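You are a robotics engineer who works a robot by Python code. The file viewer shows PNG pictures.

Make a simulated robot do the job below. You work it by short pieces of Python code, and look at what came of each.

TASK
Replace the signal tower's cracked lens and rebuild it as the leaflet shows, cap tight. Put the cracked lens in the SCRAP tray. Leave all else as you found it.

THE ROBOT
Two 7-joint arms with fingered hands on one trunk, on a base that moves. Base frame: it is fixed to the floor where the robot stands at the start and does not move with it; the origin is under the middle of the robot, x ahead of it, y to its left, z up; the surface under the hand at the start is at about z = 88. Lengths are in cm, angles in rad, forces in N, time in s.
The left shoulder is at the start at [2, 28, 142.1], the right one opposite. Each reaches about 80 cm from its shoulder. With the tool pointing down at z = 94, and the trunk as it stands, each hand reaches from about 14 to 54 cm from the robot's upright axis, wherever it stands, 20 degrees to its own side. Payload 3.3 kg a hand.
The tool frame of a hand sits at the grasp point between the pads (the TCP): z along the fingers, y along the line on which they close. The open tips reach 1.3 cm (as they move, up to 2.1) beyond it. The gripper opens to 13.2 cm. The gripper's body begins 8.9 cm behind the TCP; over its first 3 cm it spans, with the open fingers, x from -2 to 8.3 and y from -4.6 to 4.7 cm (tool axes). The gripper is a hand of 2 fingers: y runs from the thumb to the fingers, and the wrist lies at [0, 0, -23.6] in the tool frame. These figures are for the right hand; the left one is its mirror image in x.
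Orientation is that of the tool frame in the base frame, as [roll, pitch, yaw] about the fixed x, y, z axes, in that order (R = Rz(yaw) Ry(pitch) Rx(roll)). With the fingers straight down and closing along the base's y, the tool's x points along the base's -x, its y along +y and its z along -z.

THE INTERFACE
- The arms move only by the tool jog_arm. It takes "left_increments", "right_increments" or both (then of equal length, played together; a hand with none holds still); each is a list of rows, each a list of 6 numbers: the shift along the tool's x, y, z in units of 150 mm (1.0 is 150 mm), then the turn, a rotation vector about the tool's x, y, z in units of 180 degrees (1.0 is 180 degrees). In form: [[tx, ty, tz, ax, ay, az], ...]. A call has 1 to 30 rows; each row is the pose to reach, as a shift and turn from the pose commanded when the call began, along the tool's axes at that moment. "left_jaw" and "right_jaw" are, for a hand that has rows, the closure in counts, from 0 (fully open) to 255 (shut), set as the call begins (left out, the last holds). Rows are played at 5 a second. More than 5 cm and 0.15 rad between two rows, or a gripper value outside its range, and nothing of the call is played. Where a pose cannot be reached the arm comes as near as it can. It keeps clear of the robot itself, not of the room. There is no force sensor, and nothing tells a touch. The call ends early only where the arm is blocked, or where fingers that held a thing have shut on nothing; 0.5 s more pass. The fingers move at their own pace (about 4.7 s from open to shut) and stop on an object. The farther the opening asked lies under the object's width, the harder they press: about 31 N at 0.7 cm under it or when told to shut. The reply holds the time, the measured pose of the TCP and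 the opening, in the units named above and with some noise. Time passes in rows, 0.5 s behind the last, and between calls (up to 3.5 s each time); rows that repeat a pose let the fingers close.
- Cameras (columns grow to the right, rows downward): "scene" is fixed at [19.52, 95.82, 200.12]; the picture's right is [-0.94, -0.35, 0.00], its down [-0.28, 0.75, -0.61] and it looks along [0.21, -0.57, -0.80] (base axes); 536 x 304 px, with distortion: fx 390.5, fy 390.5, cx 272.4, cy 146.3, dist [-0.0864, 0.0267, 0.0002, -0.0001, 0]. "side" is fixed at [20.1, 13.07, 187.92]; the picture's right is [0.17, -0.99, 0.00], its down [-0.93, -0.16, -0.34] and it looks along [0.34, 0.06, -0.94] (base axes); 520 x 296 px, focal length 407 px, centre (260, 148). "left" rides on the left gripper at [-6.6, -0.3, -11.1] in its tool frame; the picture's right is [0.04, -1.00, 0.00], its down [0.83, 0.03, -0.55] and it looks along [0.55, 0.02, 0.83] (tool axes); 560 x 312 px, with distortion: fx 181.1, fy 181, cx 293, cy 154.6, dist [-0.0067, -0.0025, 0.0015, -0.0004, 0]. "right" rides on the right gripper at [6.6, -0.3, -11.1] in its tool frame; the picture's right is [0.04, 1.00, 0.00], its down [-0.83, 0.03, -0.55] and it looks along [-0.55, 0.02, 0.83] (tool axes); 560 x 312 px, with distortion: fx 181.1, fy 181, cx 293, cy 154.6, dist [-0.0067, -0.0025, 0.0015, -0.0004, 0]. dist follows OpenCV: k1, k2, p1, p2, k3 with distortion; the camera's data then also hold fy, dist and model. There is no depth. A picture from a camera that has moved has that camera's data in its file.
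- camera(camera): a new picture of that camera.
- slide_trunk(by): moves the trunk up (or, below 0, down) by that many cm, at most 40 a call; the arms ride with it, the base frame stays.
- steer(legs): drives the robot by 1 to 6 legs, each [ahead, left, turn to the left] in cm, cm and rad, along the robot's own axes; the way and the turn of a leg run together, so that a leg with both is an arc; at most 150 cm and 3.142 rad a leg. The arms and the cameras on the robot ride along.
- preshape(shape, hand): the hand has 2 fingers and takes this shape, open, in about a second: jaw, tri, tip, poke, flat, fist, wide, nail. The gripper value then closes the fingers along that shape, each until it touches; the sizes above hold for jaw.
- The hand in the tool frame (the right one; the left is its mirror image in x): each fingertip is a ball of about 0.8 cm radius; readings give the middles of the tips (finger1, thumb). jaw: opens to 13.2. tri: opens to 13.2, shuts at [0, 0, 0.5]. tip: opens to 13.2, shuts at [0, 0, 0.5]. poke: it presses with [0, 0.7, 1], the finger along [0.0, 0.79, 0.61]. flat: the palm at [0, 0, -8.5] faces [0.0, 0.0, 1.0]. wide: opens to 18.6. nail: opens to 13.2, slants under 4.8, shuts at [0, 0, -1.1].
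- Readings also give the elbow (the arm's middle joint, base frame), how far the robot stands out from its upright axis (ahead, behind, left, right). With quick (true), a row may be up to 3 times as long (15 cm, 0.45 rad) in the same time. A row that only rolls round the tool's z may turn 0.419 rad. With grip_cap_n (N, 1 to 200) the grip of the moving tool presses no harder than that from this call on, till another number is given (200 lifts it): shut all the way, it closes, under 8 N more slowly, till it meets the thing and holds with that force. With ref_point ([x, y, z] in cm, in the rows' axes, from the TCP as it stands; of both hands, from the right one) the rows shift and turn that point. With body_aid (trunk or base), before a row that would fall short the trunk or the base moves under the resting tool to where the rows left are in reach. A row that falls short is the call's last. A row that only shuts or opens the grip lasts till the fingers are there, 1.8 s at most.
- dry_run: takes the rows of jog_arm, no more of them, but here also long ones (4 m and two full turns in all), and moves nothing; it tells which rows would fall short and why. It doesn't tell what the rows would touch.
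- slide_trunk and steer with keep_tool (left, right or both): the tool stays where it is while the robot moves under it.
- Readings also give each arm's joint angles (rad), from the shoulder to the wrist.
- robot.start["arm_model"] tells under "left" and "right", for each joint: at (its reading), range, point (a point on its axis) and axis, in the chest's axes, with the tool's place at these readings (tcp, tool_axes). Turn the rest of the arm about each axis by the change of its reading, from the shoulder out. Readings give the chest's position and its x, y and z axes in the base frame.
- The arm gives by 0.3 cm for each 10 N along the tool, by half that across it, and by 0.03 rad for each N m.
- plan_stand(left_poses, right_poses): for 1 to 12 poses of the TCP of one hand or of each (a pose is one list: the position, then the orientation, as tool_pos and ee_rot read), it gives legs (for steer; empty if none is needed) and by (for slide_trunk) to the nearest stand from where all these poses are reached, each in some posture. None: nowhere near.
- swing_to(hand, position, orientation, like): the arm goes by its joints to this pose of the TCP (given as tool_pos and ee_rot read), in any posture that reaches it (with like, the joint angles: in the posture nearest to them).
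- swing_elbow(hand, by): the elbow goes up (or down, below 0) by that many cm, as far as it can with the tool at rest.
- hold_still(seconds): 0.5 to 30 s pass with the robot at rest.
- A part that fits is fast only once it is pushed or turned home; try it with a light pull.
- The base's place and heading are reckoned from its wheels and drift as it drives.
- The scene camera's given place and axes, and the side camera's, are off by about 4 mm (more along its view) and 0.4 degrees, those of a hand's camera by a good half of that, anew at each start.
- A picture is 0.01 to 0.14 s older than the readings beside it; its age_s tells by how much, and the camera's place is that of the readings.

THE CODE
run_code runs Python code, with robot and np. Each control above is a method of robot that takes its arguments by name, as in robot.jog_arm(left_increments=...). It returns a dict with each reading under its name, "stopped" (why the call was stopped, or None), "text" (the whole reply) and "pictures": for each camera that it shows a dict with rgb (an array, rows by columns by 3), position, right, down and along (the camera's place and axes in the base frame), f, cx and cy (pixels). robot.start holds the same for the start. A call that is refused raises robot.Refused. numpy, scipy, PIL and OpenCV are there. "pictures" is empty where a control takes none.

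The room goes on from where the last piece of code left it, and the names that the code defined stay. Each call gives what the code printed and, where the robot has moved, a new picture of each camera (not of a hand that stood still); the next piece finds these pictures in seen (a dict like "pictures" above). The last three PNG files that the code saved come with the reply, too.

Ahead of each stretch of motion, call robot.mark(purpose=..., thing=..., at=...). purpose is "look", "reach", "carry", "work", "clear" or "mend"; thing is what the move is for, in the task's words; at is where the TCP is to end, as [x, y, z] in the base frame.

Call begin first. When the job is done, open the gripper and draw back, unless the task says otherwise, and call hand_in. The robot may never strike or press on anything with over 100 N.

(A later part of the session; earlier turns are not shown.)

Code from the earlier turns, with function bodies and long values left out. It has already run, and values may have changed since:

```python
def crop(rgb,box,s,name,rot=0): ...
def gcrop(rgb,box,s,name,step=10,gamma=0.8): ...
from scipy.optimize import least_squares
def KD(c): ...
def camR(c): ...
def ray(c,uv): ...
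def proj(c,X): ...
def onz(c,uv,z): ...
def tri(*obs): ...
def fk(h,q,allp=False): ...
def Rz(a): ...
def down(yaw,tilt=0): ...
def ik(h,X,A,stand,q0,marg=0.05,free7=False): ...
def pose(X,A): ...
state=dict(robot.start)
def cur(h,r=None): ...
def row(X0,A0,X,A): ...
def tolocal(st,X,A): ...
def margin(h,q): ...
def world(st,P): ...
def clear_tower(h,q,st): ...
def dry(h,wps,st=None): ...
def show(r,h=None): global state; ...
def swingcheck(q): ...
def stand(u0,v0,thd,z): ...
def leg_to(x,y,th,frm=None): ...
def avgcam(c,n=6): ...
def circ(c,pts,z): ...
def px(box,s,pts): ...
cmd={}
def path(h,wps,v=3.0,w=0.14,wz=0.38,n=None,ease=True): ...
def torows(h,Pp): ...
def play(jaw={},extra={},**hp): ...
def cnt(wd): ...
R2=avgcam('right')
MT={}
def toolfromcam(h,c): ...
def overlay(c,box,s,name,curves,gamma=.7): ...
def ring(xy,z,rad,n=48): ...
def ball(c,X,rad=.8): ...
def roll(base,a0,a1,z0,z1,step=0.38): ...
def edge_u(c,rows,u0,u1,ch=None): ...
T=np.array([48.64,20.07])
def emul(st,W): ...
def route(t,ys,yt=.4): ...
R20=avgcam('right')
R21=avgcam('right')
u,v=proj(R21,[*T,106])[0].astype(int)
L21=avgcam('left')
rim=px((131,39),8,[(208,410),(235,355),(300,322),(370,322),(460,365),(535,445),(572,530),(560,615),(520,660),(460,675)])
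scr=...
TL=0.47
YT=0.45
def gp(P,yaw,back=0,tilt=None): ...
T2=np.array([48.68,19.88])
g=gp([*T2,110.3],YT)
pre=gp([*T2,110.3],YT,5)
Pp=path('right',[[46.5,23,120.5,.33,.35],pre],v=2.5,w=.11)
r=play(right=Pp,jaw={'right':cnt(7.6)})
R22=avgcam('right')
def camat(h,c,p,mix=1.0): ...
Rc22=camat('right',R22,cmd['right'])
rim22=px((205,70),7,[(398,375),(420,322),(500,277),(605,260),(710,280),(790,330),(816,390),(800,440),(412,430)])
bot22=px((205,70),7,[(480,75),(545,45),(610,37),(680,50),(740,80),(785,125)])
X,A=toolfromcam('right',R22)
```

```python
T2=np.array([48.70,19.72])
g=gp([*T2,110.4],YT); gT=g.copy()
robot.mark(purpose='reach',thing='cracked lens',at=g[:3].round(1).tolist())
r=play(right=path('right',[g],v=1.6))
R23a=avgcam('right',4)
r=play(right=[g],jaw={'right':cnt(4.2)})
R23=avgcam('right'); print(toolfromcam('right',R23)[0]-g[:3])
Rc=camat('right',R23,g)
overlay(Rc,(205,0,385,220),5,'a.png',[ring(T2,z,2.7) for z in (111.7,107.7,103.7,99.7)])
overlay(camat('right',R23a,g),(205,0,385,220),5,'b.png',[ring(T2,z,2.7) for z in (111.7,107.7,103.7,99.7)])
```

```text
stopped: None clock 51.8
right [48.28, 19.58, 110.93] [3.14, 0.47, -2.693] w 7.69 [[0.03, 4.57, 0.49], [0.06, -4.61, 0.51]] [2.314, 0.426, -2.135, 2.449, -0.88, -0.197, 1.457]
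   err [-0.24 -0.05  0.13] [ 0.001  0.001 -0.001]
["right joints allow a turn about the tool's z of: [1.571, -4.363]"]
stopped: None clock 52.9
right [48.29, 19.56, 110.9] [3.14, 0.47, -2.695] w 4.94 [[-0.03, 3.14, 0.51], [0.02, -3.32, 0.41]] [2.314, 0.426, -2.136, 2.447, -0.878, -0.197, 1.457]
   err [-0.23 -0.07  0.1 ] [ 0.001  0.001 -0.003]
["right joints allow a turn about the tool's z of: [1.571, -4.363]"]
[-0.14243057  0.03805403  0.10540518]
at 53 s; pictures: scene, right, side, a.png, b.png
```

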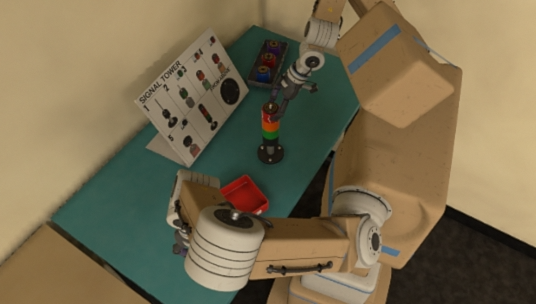

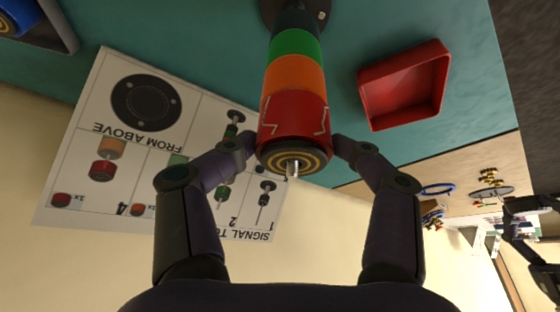

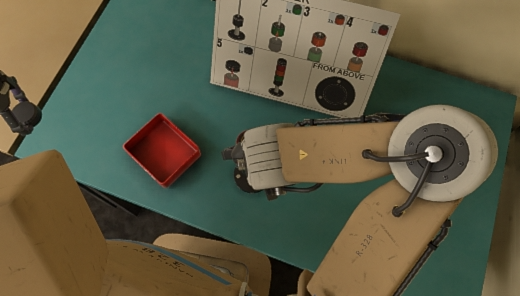

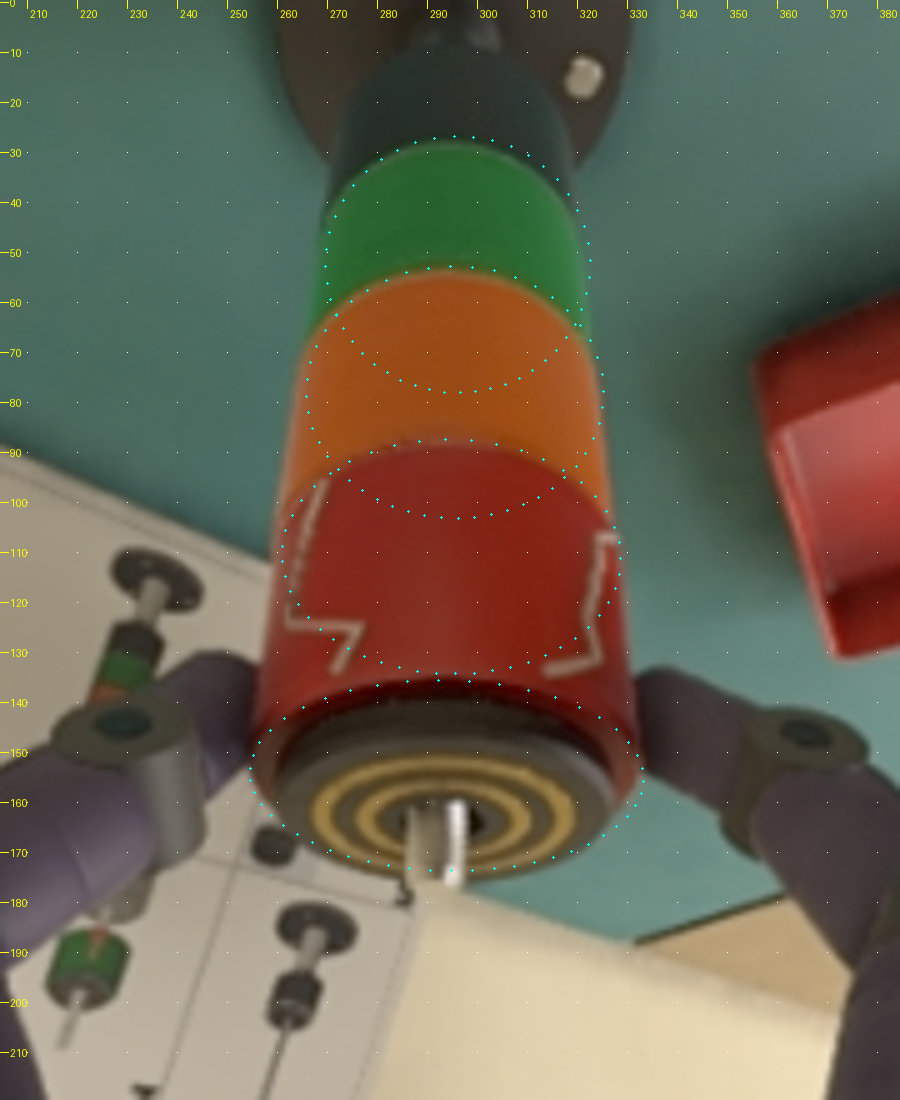

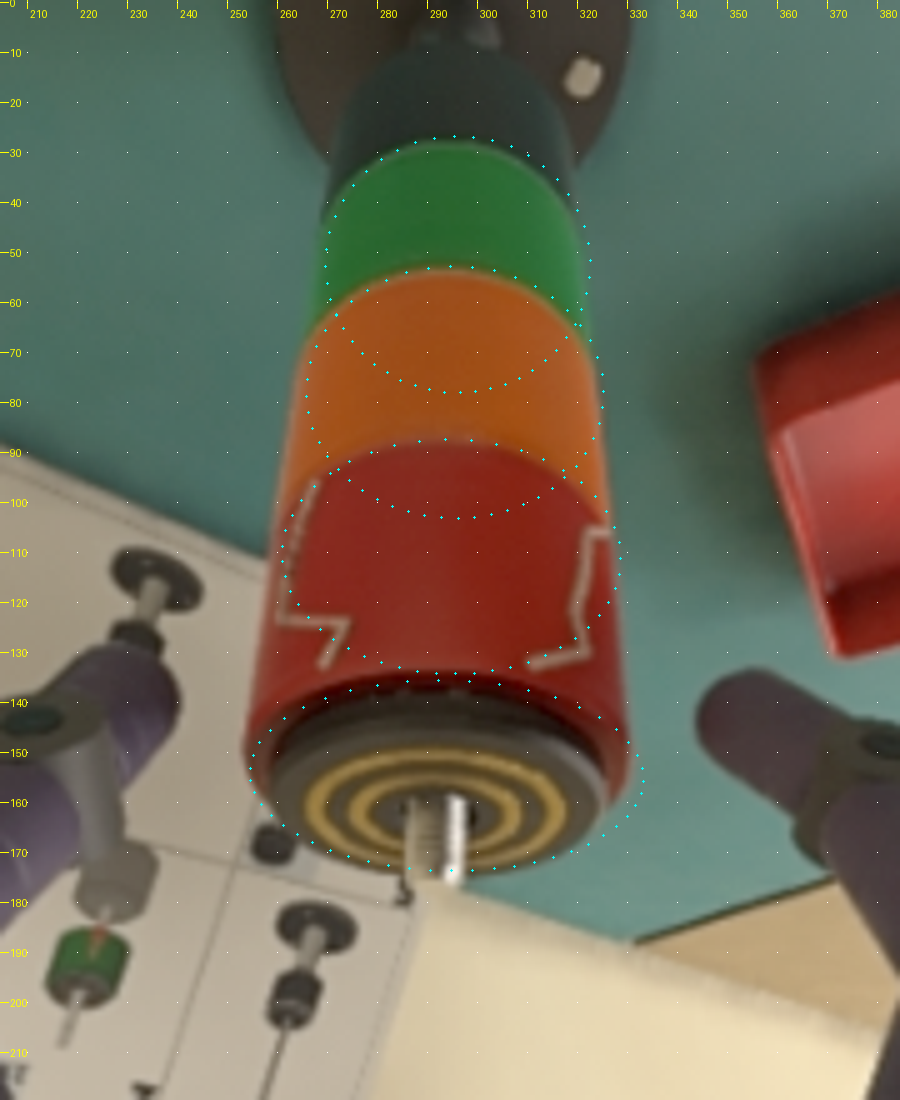

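```python
up=gT+np.array([0,0,7.5,0,0])
Pp=path('right',[up],v=1.3)
print(robot.dry_run(right_increments=torows('right',Pp))['text'])
robot.mark(purpose='carry',thing='cracked lens',at=up[:3].round(1).tolist())
r=play(right=Pp)
R24=avgcam('right'); C24=avgcam('scene'); print(toolfromcam('right',R24)[0]-up[:3])
overlay(camat('right',R24,up),(205,0,385,220),5,'a.png',[ring(T2,z,2.7) for z in (119.2,115.2,107.7,103.7,99.7)])
gcrop(C24['rgb'],(240,60,310,170),9,'c.png')
```

```text
every row is in reach
right fingertips at the last pose, as now bent (base frame): [[47.2, 22.5, 117.9], [49.9, 16.7, 118.0]]
stopped: None clock 54.9
right [48.49, 19.53, 118.53] [3.14, 0.47, -2.695] w 4.93 [[-0.03, 3.14, 0.51], [0.02, -3.32, 0.41]] [2.529, 0.503, -2.037, 2.398, -0.909, 0.117, 1.438]
   err [-0.03 -0.1   0.23] [ 0.001  0.001 -0.003]
["right joints allow a turn about the tool's z of: [1.571, -4.363]"]
[-0.15441196 -0.03653599  0.12928465]
at 55 s; pictures: scene, right, side, a.png, c.png
```

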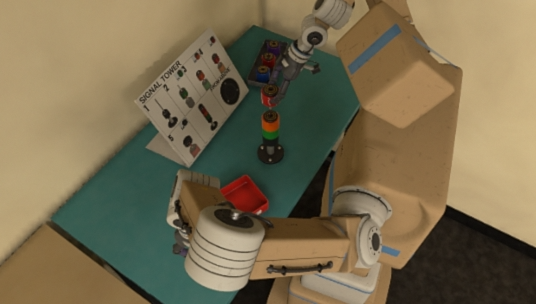

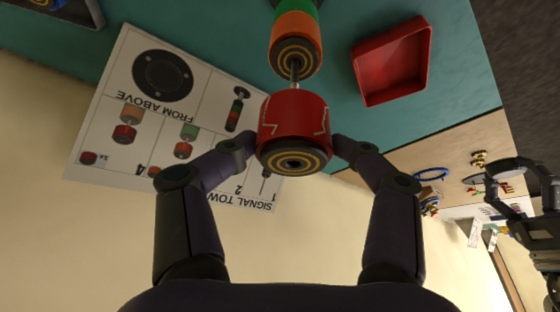

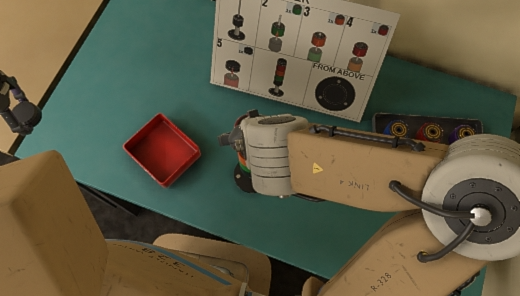

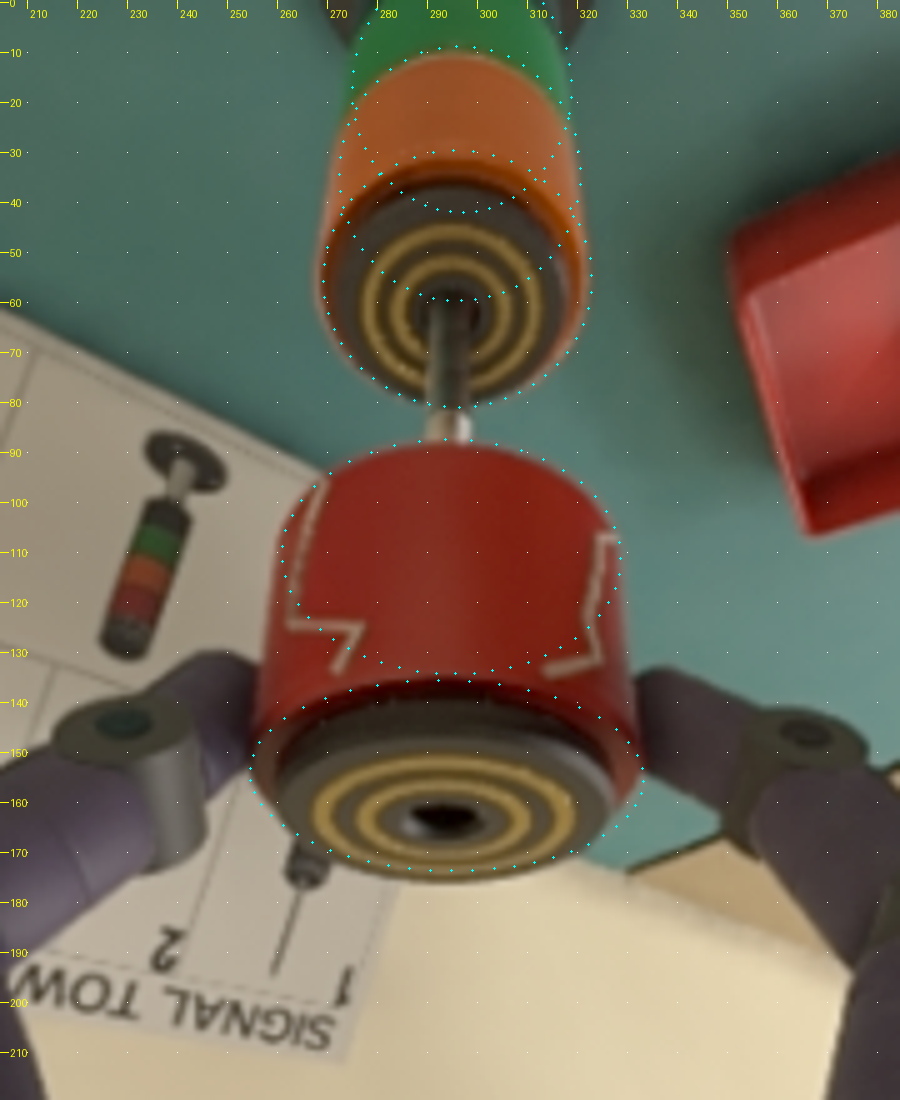

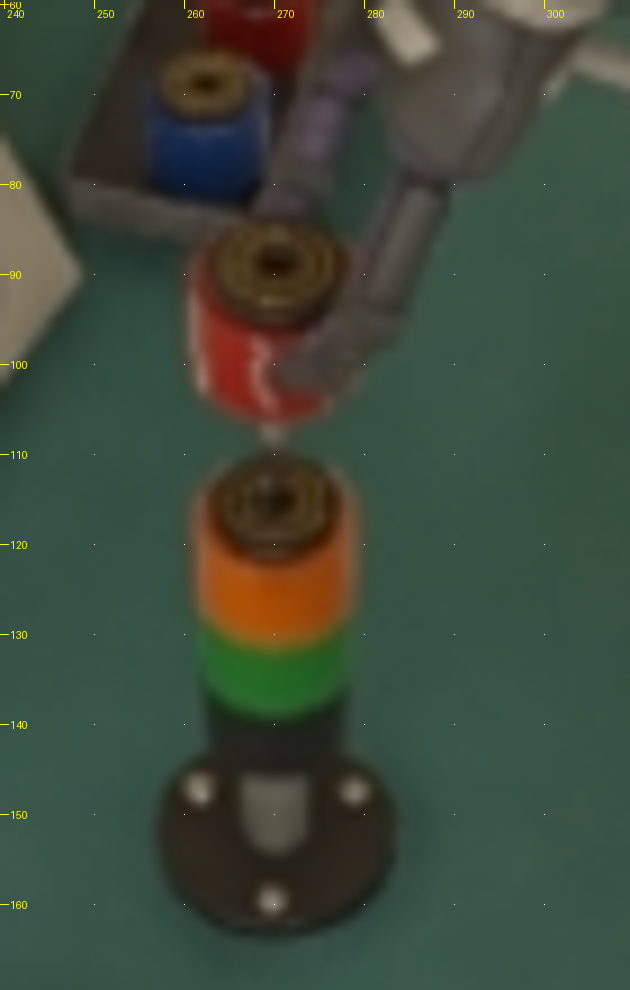

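```python
o,d=ray(Rc22,(290.5,141)); print('rod top',o+d*np.linalg.norm(T2-o[:2])/np.linalg.norm(d[:2]))
print([tri((R20,p),(R24,q)) for p,q in [((323,37.3),(420,14.5)),((333,111.5),(365.5,106.5)),((293,80.5),(354,58.5))]])
YS=0.55; SP=np.array([50.7,42.6])
Pp=path('right',[gp([49.0,26,118.6],.48),gp([50.2,37.5,113],YS),gp([*SP,102],YS),gp([*SP,98],YS)],v=3.2,w=.11)
tx=robot.dry_run(right_increments=torows('right',list(Pp)+[gp([*SP,91],YS)]))['text']; print(len(Pp),tx)
stc=(13.87,35.3,-0.014,132.12); q=np.array(state['right_joint angles'])
for p in list(Pp)+[gp([*SP,91],YS)]:
    q,e=ik('right',p[:3],down(*p[3:]),stc,q,marg=0.0); print(p.round(1),round(clear_tower('right',q,stc),1),round(e,2))
if tx.startswith('every'):
    robot.mark(purpose='carry',thing='cracked lens',at=gp([*SP,91.1],YS)[:3].round(1).tolist())
    r=play(right=Pp)
    R25=avgcam('right');L25=avgcam('left')
    gcrop(R25['rgb'],(160,0,430,200),4,'a.png',step=20)
    crop(L25['rgb'],(180,130,340,290),5,'b.png',180)
```

```text
rod top [ 48.74533553  19.62837211 113.15450392]
[(array([41.8 , 41.09, 87.59]), [0.21, 0.21]), (array([59.94, 45.57, 92.32]), [0.03, 0.03]), (array([51.53, 33.53, 93.13]), [0.08, 0.08])]
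14 every row is in reach
right fingertips at the last pose, as now bent (base frame): [[48.8, 45.2, 91.0], [52.1, 39.7, 91.1]]
[ 48.6  21.3 118.7   0.5   0.5] 14.2 0.0
[ 48.7  23.3 118.9   0.5   0.5] 14.5 0.0
[ 48.8  25.6 119.    0.5   0.5] 14.9 0.0
[ 49.   28.2 118.7   0.5   0.5] 15.4 0.0
[ 49.3  31.1 117.7   0.5   0.5] 15.9 0.0
[ 49.6  34.  116.2   0.5   0.5] 16.5 0.0
[ 49.9  36.4 114.3   0.5   0.5] 17.2 0.0
[ 50.1  38.3 112.4   0.6   0.5] 17.8 0.0
[ 50.3  40.  109.9   0.6   0.5] 18.6 0.0
[ 50.4  41.4 107.1   0.6   0.5] 19.3 0.0
[ 50.5  42.3 104.4   0.6   0.5] 19.6 0.0
[ 50.5  42.5 102.1   0.6   0.5] 19.4 0.0
[ 50.5  42.5 100.    0.6   0.5] 19.1 0.0
[50.5 42.5 98.4  0.6  0.5] 18.9 0.0
[50.5 42.5 91.4  0.6  0.5] 16.6 0.0
stopped: None clock 58.5
right [50.24, 42.4, 98.4] [-3.14, 0.469, -2.592] w 4.93 [[-0.03, 3.14, 0.51], [0.02, -3.32, 0.41]] [1.724, -0.293, -1.981, 1.62, -1.007, -0.34, 1.333]
   err [-0.29 -0.09 -0.  ] [-0.002  0.    -0.001]
["right joints allow a turn about the tool's z of: [1.92, 0.0]"]
at 59 s; pictures: scene, right, side, a.png, b.png
```

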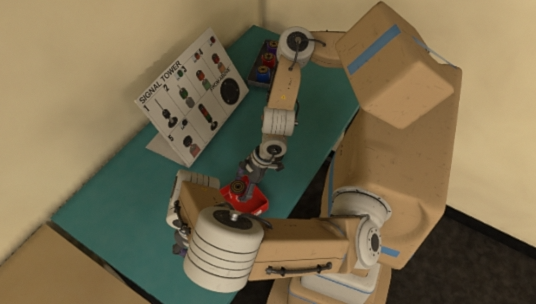

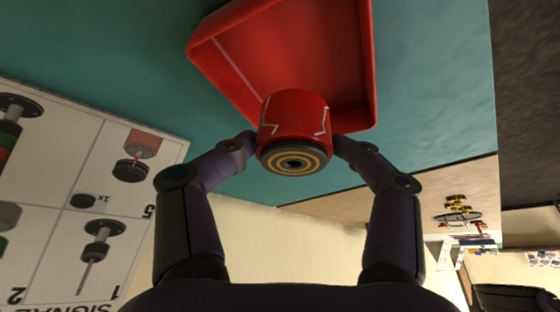

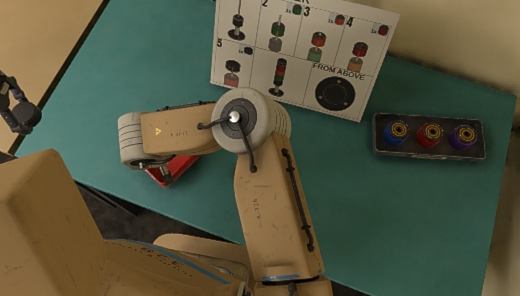

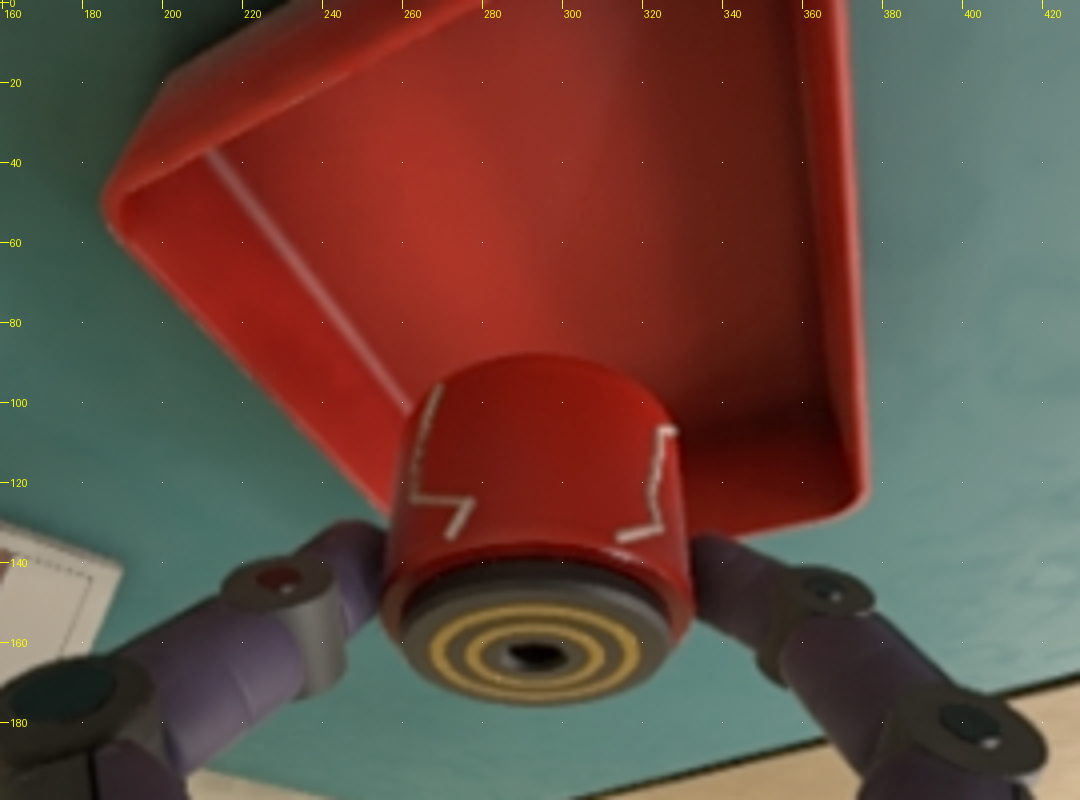

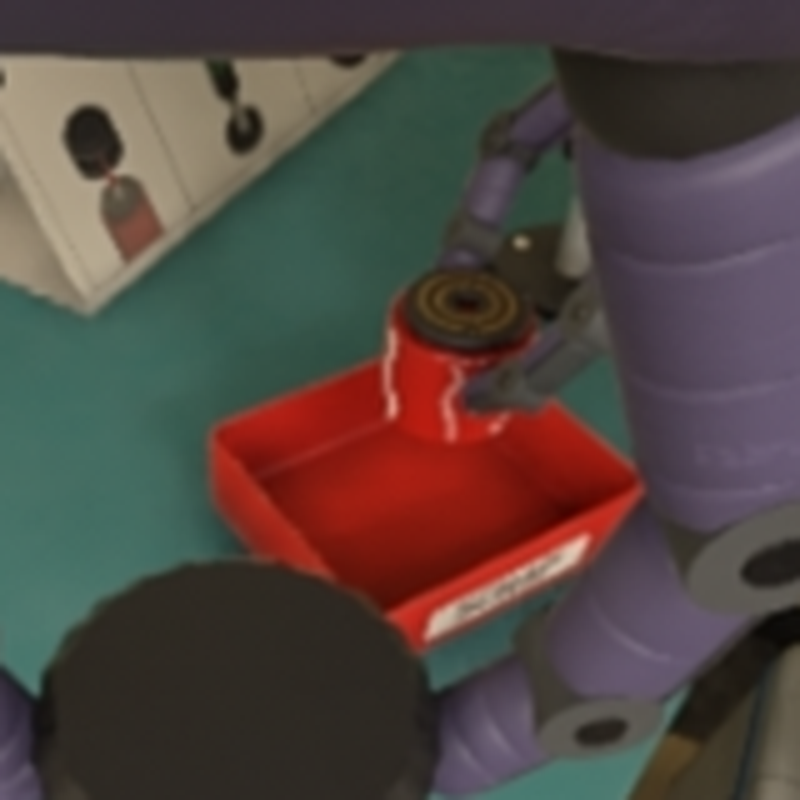

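```python
print(tri((R20,(293,80.5)),(R25,(185.5,51))),tri((R20,(333,111.5)),(R25,(185.5,51))),tri((R20,(365,74.5)),(R25,(375,126))),tri((R20,(333,111.5)),(R25,(375,126))))
for z in (92,92.5):
    print(z,[onz(R25,p,z).round(1) for p in [(185.5,51),(375,126),(370,10),(371.5,60),(250,124),(260,12)]])
rimc=np.array([[41.6,40.4,92.4],[49.5,52.6,92.4],[59.9,45.6,92.4],[51.6,33.6,92.4]])
edges=[np.linspace(rimc[i],rimc[(i+1)%4],30) for i in range(4)]
overlay(R25,(160,0,430,200),4,'a.png',edges+[ring(SP,88.3,2.7)])
print(R25['position'])
```

```text
(array([51.59, 33.77, 92.76]), [0.23, 0.23]) (array([52.86, 39.07, 98.51]), [6.44, 6.44]) (array([49.45, 52.51, 92.51]), [0.07, 0.07]) (array([51.75, 45.23, 98.67]), [5.77, 5.77])
92 [array([52.3, 33.8, 92. ]), array([49.7, 53.2, 92. ]), array([42.9, 43.1, 92. ]), array([44.9, 45.9, 92. ]), array([57.7, 41.2, 92. ]), array([46.9, 37.5, 92. ])]
92.5 [array([51.9, 33.9, 92.5]), array([49.4, 52.6, 92.5]), array([42.9, 42.8, 92.5]), array([44.8, 45.6, 92.5]), array([57.1, 41. , 92.5]), array([46.6, 37.4, 92.5])]
[ 41.08  36.44 105.33]
at 59 s; pictures: a.png
```

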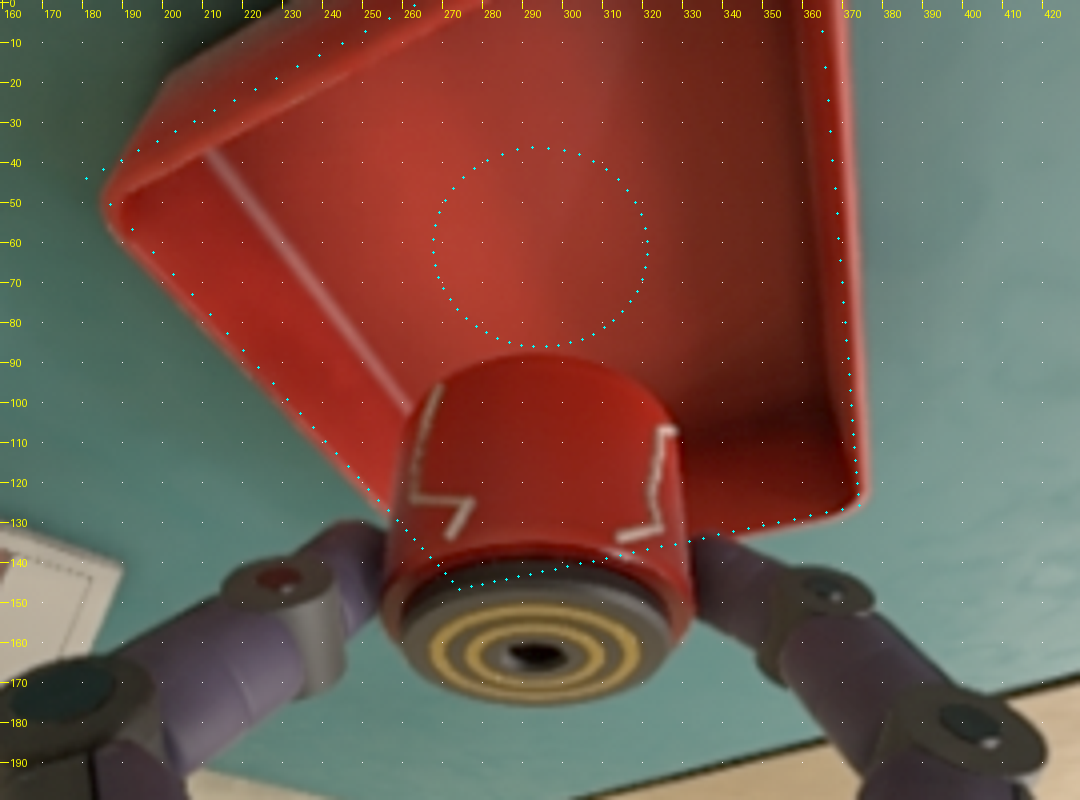

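```python
nrm=np.array([-0.82,0.57,0]); p0=np.array([57.1,41.0,0])+0.3*nrm
for p in [(212,38),(260,101)]:
    o,d=ray(R25,p); print(o+d*((p0-o)@nrm)/(d@nrm))
print('table z from leaflet corners',tri((R25,(190,141.5)),(R20,(297.5,141))),tri((R24,(124.5,21.5)),(R2,(336.5,146.5))))
SP=np.array([51.1,42.4])
tgt=gp([*SP,91.0],YS)
Pp=path('right',[tgt],v=1.5)
tx=robot.dry_run(right_increments=torows('right',Pp))['text']; print(tx)
if tx.startswith('every'):
    robot.mark(purpose='carry',thing='cracked lens',at=tgt[:3].round(1).tolist())
    r=play(right=Pp)
    R26=avgcam('right');L26=avgcam('left'); print(toolfromcam('right',R26)[0]-tgt[:3])
    gcrop(R26['rgb'],(130,0,450,220),4,'a.png',step=20)
    crop(L26['rgb'],(180,130,340,290),5,'b.png',180)
```

```text
[52.57135925 35.01000804 88.55410019]
[57.28373823 41.78921991 88.31398686]
table z from leaflet corners (array([72.21, 35.7 , 88.62]), [0.02, 0.02]) (array([67.51, -5.52, 88.91]), [0.01, 0.01])
every row is in reach
right fingertips at the last pose, as now bent (base frame): [[49.2, 45.0, 91.0], [52.5, 39.5, 91.0]]
stopped: None clock 60.1
right [50.79, 42.32, 91.66] [-3.141, 0.469, -2.592] w 4.93 [[0.04, 3.23, 0.37], [0.02, -3.32, 0.41]] [1.454, -0.267, -2.0, 1.45, -0.956, -0.501, 1.105]
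   err [-0.14  0.03  0.26] [-0.001  0.001 -0.001]
["right joints allow a turn about the tool's z of: [2.793, -0.349]"]
[-0.25458803 -0.03069561  0.29243066]
at 60 s; pictures: scene, right, side, a.png, b.png
```

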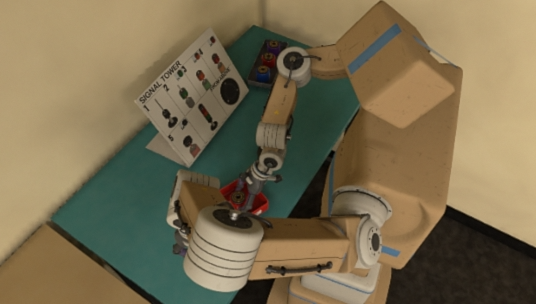

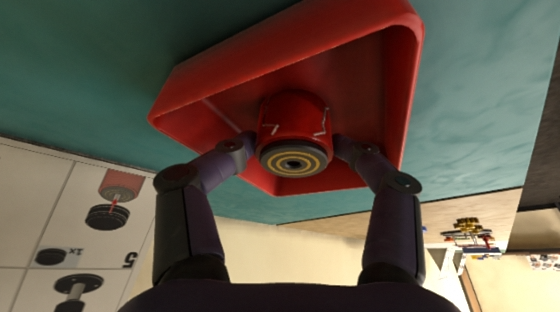

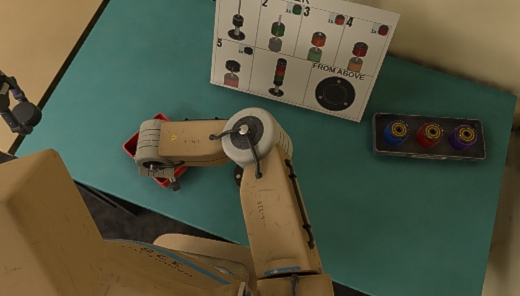

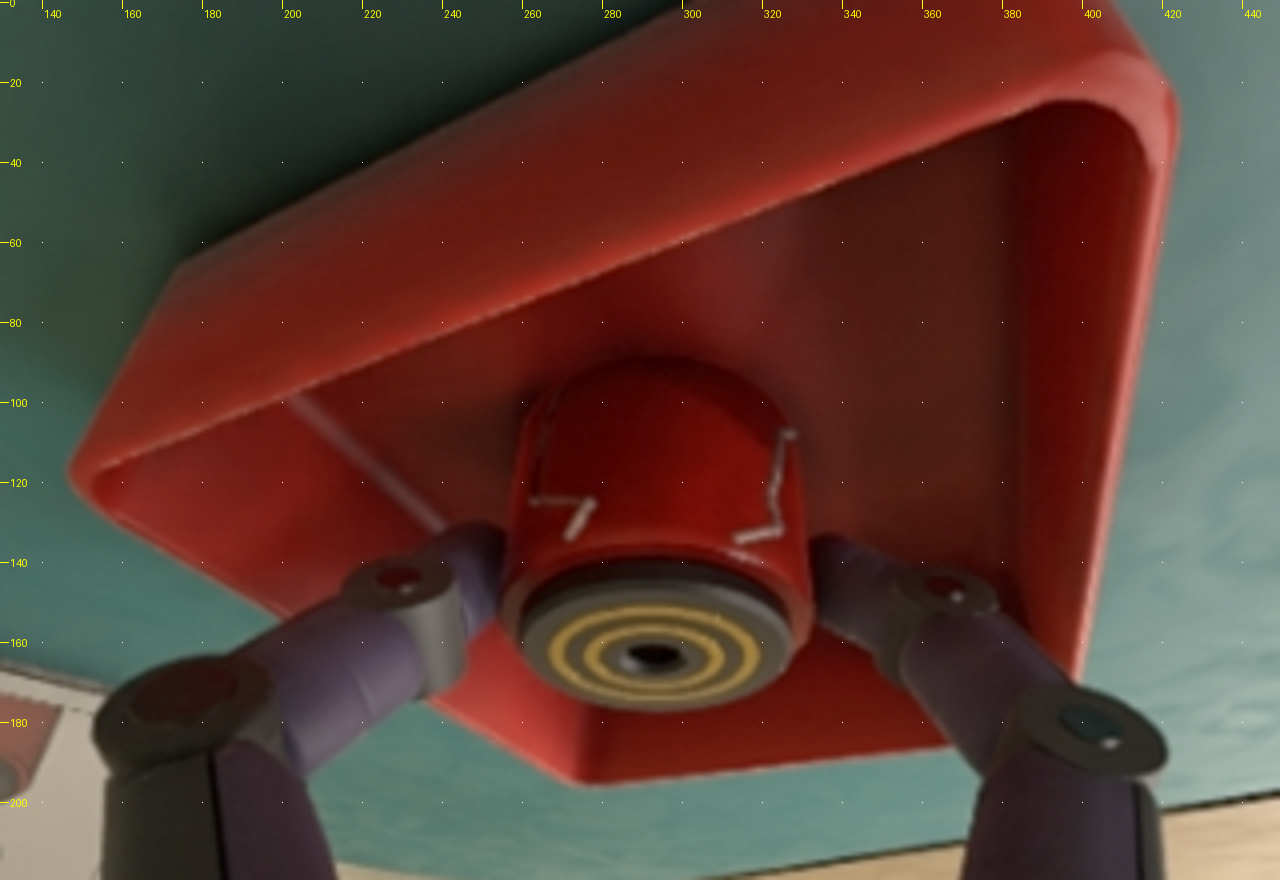

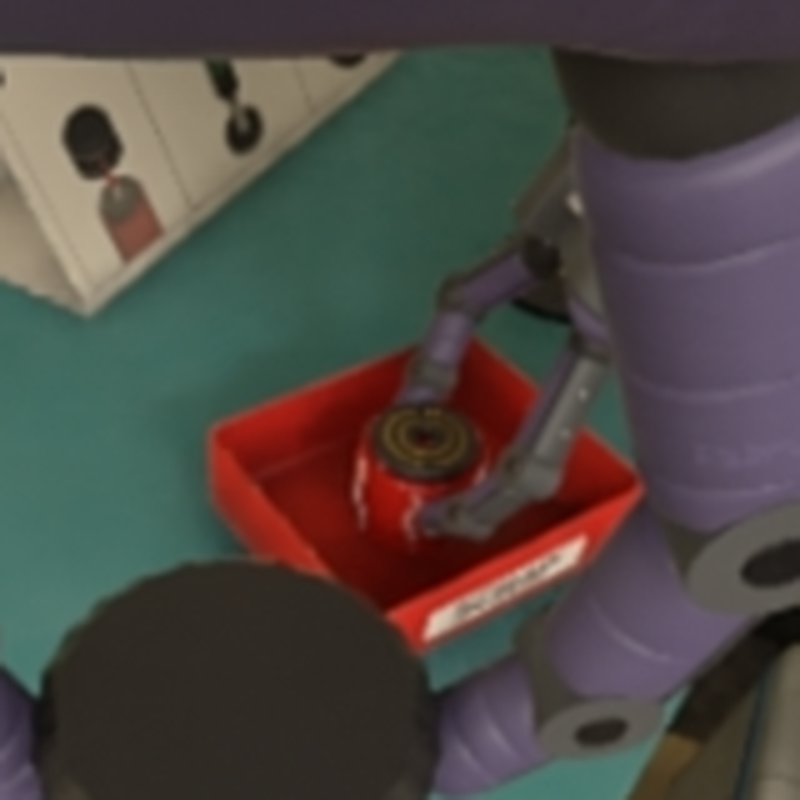

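```python
YP=-0.7; NP=np.array([65.95,-23.4])
Pp=path('right',[gp([*SP,96.5],YS),gp([50.8,40,108],YS),gp([51.5,28,118],.4),gp([54.5,12,118.5],.05),gp([60,-8,111],-.4),gp([*NP,91.15],YP,11),gp([*NP,91.15],YP,6)],v=4.0,w=.12,n=30)
dd=np.diff(np.r_[[cmd['right']],Pp],axis=0); print(np.linalg.norm(dd[:,:3],axis=1).max(),np.abs(dd[:,3]).max()); print(Pp.round(1)[::2])
tx=robot.dry_run(right_increments=torows('right',list(Pp[1:])+[gp([*NP,91.15],YP)]))['text']; print(tx)
robot.mark(purpose='clear',thing='cracked lens',at=cmd['right'][:3].round(1).tolist())
r=play(right=[cmd['right']],jaw={'right':cnt(6.8)})
if tx.startswith('every'):
    robot.mark(purpose='reach',thing='spare red lens',at=gp([*NP,91.15],YP)[:3].round(1).tolist())
    r=play(right=Pp)
    R27=avgcam('right'); print(toolfromcam('right',R27)[0]-cmd['right'][:3])
    Rc27=camat('right',R27,cmd['right'])
    overlay(Rc27,(205,40,385,180),7,'a.png',[ring(NP,z,2.7) for z in (92.45,88.45)])
```

```text
3.9154276604103067 0.09077144859602009
[[ 50.9  42.3  93.2   0.6   0.5]
 [ 50.9  42.3  97.6   0.6   0.5]
 [ 50.8  41.5 103.1   0.6   0.5]
 [ 50.6  39.8 108.6   0.5   0.5]
 [ 50.8  35.8 114.1   0.5   0.5]
 [ 51.2  29.4 118.1   0.4   0.5]
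 [ 52.   22.6 118.7   0.3   0.5]
 [ 53.6  15.  118.9   0.1   0.5]
 [ 55.3   7.9 118.4  -0.    0.5]
 [ 57.4   1.  116.1  -0.2   0.5]
 [ 59.2  -5.2 112.9  -0.3   0.5]
 [ 60.3 -10.9 109.7  -0.5   0.5]
 [ 61.  -16.  106.   -0.6   0.5]
 [ 61.7 -19.5 102.3  -0.7   0.5]
 [ 63.  -21.1  98.6  -0.7   0.5]]
every row is in reach
right fingertips at the last pose, as now bent (base frame): [[67.9, -21.0, 91.2], [63.8, -25.9, 91.2]]
stopped: None clock 61.3
right [50.65, 42.31, 91.36] [-3.14, 0.467, -2.592] w 6.93 [[0.03, 4.27, 0.62], [-0.04, -4.3, 0.53]] [1.45, -0.267, -2.005, 1.449, -0.955, -0.503, 1.105]
   err [-0.28  0.02 -0.04] [-0.003  0.002 -0.001]
["right joints allow a turn about the tool's z of: [2.793, -0.349]"]
stopped: None clock 67.9
right [63.6, -21.83, 96.81] [-3.136, 0.468, 2.45] w 6.87 [[-0.03, 4.23, 0.52], [-0.04, -4.3, 0.53]] [1.669, 0.918, -2.128, 1.199, -0.885, -0.176, 0.998]
   err [-0.12 -0.31 -0.09] [-0.003  0.005  0.006]
["right joints allow a turn about the tool's z of: [2.269, -4.189]"]
[-0.05621568 -0.23726852  0.02607476]
at 68 s; pictures: scene, right, side, a.png
```

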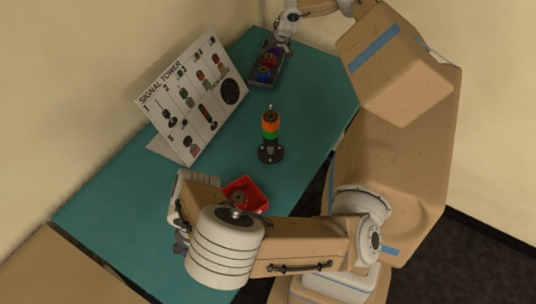

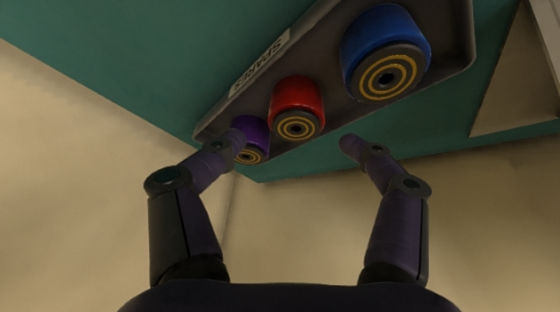

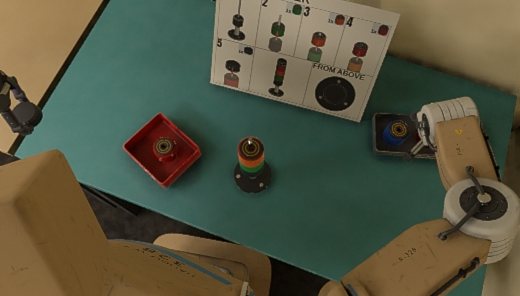

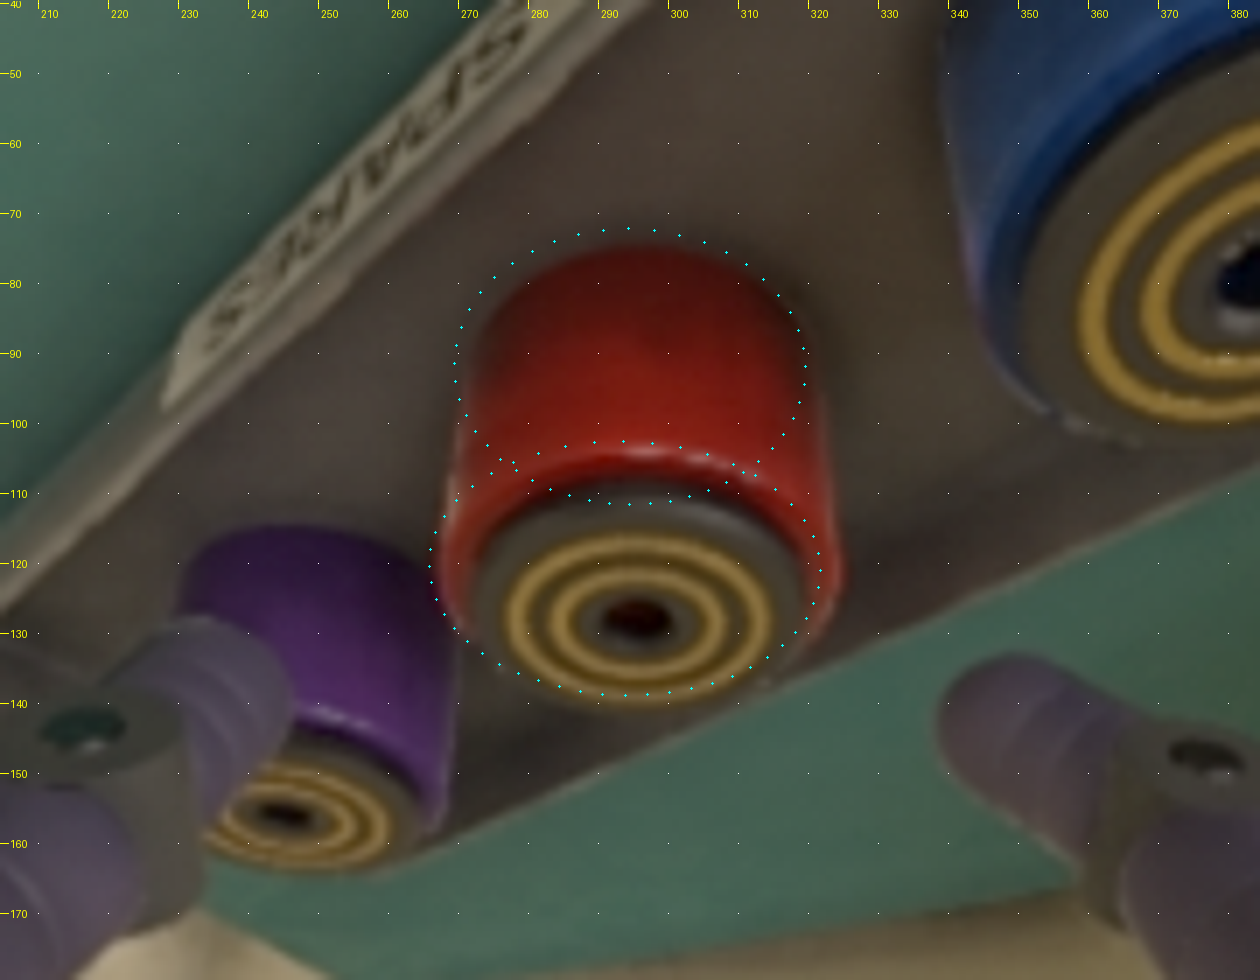

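```python
from scipy.ndimage import map_coordinates, gaussian_filter
def ringpts(c,X0,rad,span=0.28,skip=None):
    g=c['rgb'].astype(float); g=gaussian_filter(g[...,0]*.5+g[...,1]*.5,.5); out=[]
    rs=np.linspace(rad-span,rad+span,29)
    for a in np.linspace(0,2*np.pi,60,endpoint=False):
        uv=proj(c,np.array(X0)+np.outer(rs,[np.cos(a),np.sin(a),0])); v=map_coordinates(g,[uv[:,1],uv[:,0]],order=3); i=v.argmax()
        if 1<i<27: out.append(uv[i])
    return out
def fitring(c,X0,rad,fix=None):
    X=np.array(X0,float)
    for it in range(3):
        pts=ringpts(c,X,rad); rays=np.array([ray(c,p)[1] for p in pts]); o=c['position']
        def f(v):
            z,rr=(X0[2],v[2]) if fix=='z' else (v[2],rad)
            P=o+rays*((z-o[2])/rays[:,2:3]); return np.linalg.norm(P[:,:2]-v[:2],axis=1)-rr
        s=least_squares(f,np.r_[X[:2],rad if fix=='z' else X[2]],loss='cauchy',f_scale=.03)
        if fix=='z': X[:2]=s.x[:2]; rad=s.x[2]
        else: X=s.x
    return X.round(3),round(rad,3),len(pts),np.median(np.abs(s.fun)).round(3)
for z in (112.1,112.2,112.3):
    print(z,fitring(Rc22,onz(Rc22,(290.5,132),z),1.8,'z'),fitring(camat('right',R23,gT),onz(camat('right',R23,gT),(293.5,164),z),1.8,'z'))
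for rad in (1.7,1.75,1.8):
    print(rad,fitring(Rc22,onz(Rc22,(290.5,132),112.2),rad),fitring(Rc27,onz(Rc27,(295.5,129),93),rad))
print(fitring(Rc27,onz(Rc27,(295.5,129),93),1.75,'z'))
```

```text
112.1 (array([ 48.879,  19.668, 112.1  ]), np.float64(1.687), 57, np.float64(0.002)) (array([ 48.829,  19.752, 112.1  ]), np.float64(1.668), 55, np.float64(0.017))
112.2 (array([ 48.759,  19.608, 112.2  ]), np.float64(1.67), 56, np.float64(0.001)) (array([ 48.652,  19.66 , 112.2  ]), np.float64(1.638), 55, np.float64(0.018))
112.3 (array([ 48.637,  19.548, 112.3  ]), np.float64(1.652), 56, np.float64(0.002)) (array([ 48.474,  19.568, 112.3  ]), np.float64(1.607), 55, np.float64(0.019))
1.7 (array([ 48.974,  19.713, 112.022]), 1.7, 57, np.float64(0.002)) (array([ 66.277, -23.399,  92.972]), 1.7, 60, np.float64(0.001))
1.75 (array([ 49.332,  19.888, 111.729]), 1.75, 57, np.float64(0.002)) (array([ 66.606, -23.657,  92.65 ]), 1.75, 60, np.float64(0.002))
1.8 (array([ 49.696,  20.065, 111.429]), 1.8, 57, np.float64(0.001)) (array([ 66.931, -23.909,  92.334]), 1.8, 60, np.float64(0.002))
(array([ 66.247, -23.377,  93.   ]), np.float64(1.695), 60, np.float64(0.001))
at 68 s; pictures: none, as the robot has not moved
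```

```python
RAD=1.665
Xr=fitring(Rc27,onz(Rc27,(295.5,129),93.2),RAD)[0]; print(Xr)
gS=gp([Xr[0],Xr[1],Xr[2]-1.78],YP)
robot.mark(purpose='reach',thing='spare red lens',at=gS[:3].round(1).tolist())
r=play(right=path('right',[gS],v=1.6))
R28=avgcam('right'); Rc28=camat('right',R28,gS)
def inhand(c,p):
    P=p[:3]+0.45*down(*p[3:])[:,2]; cc=camat('right',c,p); f=fitring(cc,P+[0,0,1.75],RAD)
    return (Rz(p[3]).T@(f[0]-P)).round(3),f[2:]
print('old',inhand(R23a,gT),inhand(R23,gT),inhand(R24,up),'new',inhand(R28,gS))
overlay(Rc28,(180,60,420,220),5,'a.png',[ring(Xr[:2],z,2.7) for z in (Xr[2]-.5,Xr[2]-4.5)])
```

```text
[ 66.05  -23.224  93.192]
stopped: None clock 70.0
right [65.74, -22.96, 91.81] [-3.136, 0.469, 2.452] w 6.87 [[-0.03, 4.23, 0.52], [-0.04, -4.3, 0.53]] [1.477, 0.77, -2.124, 0.866, -0.738, -0.045, 0.927]
   err [-0.15  0.13 -0.  ] [-0.003  0.004  0.008]
["right joints allow a turn about the tool's z of: [6.283, -4.189]"]
old (array([ 0.052, -0.131,  1.651]), (56, np.float64(0.001))) (array([ 0.115, -0.028,  1.708]), (55, np.float64(0.019))) (array([ 0.14 , -0.027,  1.69 ]), (60, np.float64(0.019))) new (array([ 0.129, -0.298,  1.601]), (60, np.float64(0.002)))
at 70 s; pictures: scene, right, side, a.png
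```

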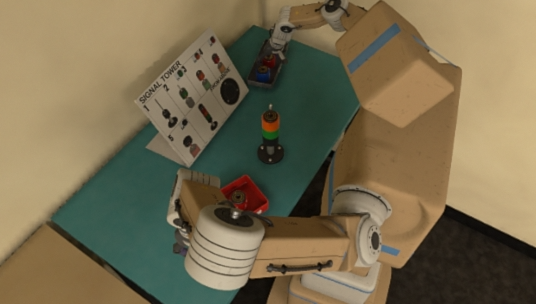

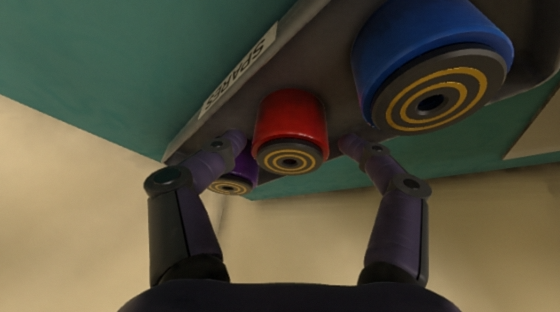

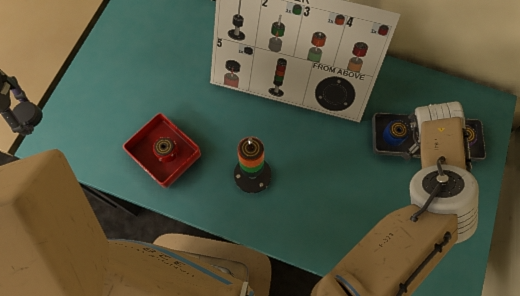

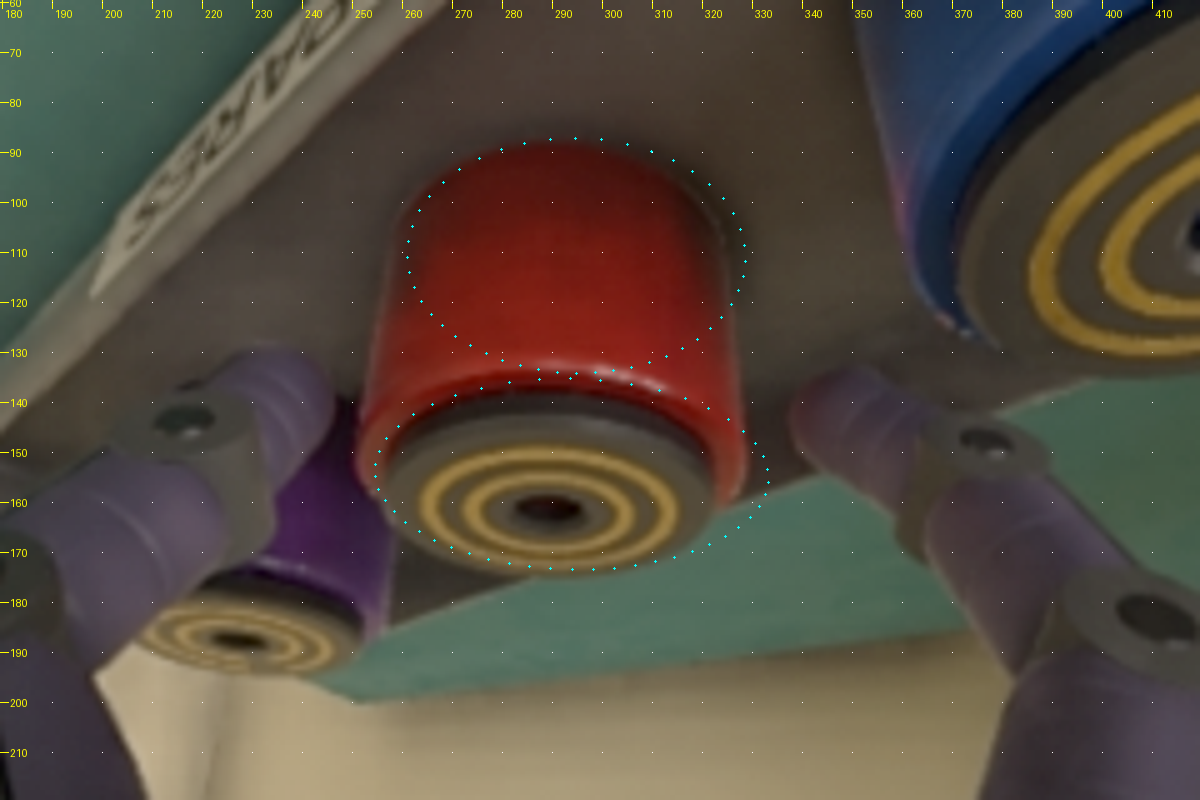

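```python
gS2=gS.copy(); gS2[:3]+=Rz(YP)@np.array([0.08,-0.22,-0.06])
r=play(right=[gS2,gS2],jaw={'right':cnt(4.2)})
R29=avgcam('right'); print(inhand(R29,gS2))
overlay(camat('right',R29,up),(205,60,385,220),6,'a.png',[ring(T2,z,2.7) for z in (119.2,115.2)])
```

```text
stopped: None clock 70.9
right [65.67, -23.46, 91.6] [-3.135, 0.468, 2.45] w 4.83 [[0.04, 3.19, 0.52], [-0.03, -3.1, 0.37]] [1.471, 0.773, -2.124, 0.857, -0.733, -0.04, 0.922]
   err [-0.14 -0.15 -0.15] [-0.003  0.005  0.005]
["right joints allow a turn about the tool's z of: [6.283, -4.189]"]
(array([ 0.072, -0.053,  1.691]), (60, np.float64(0.001)))
at 71 s; pictures: scene, right, side, a.png
```

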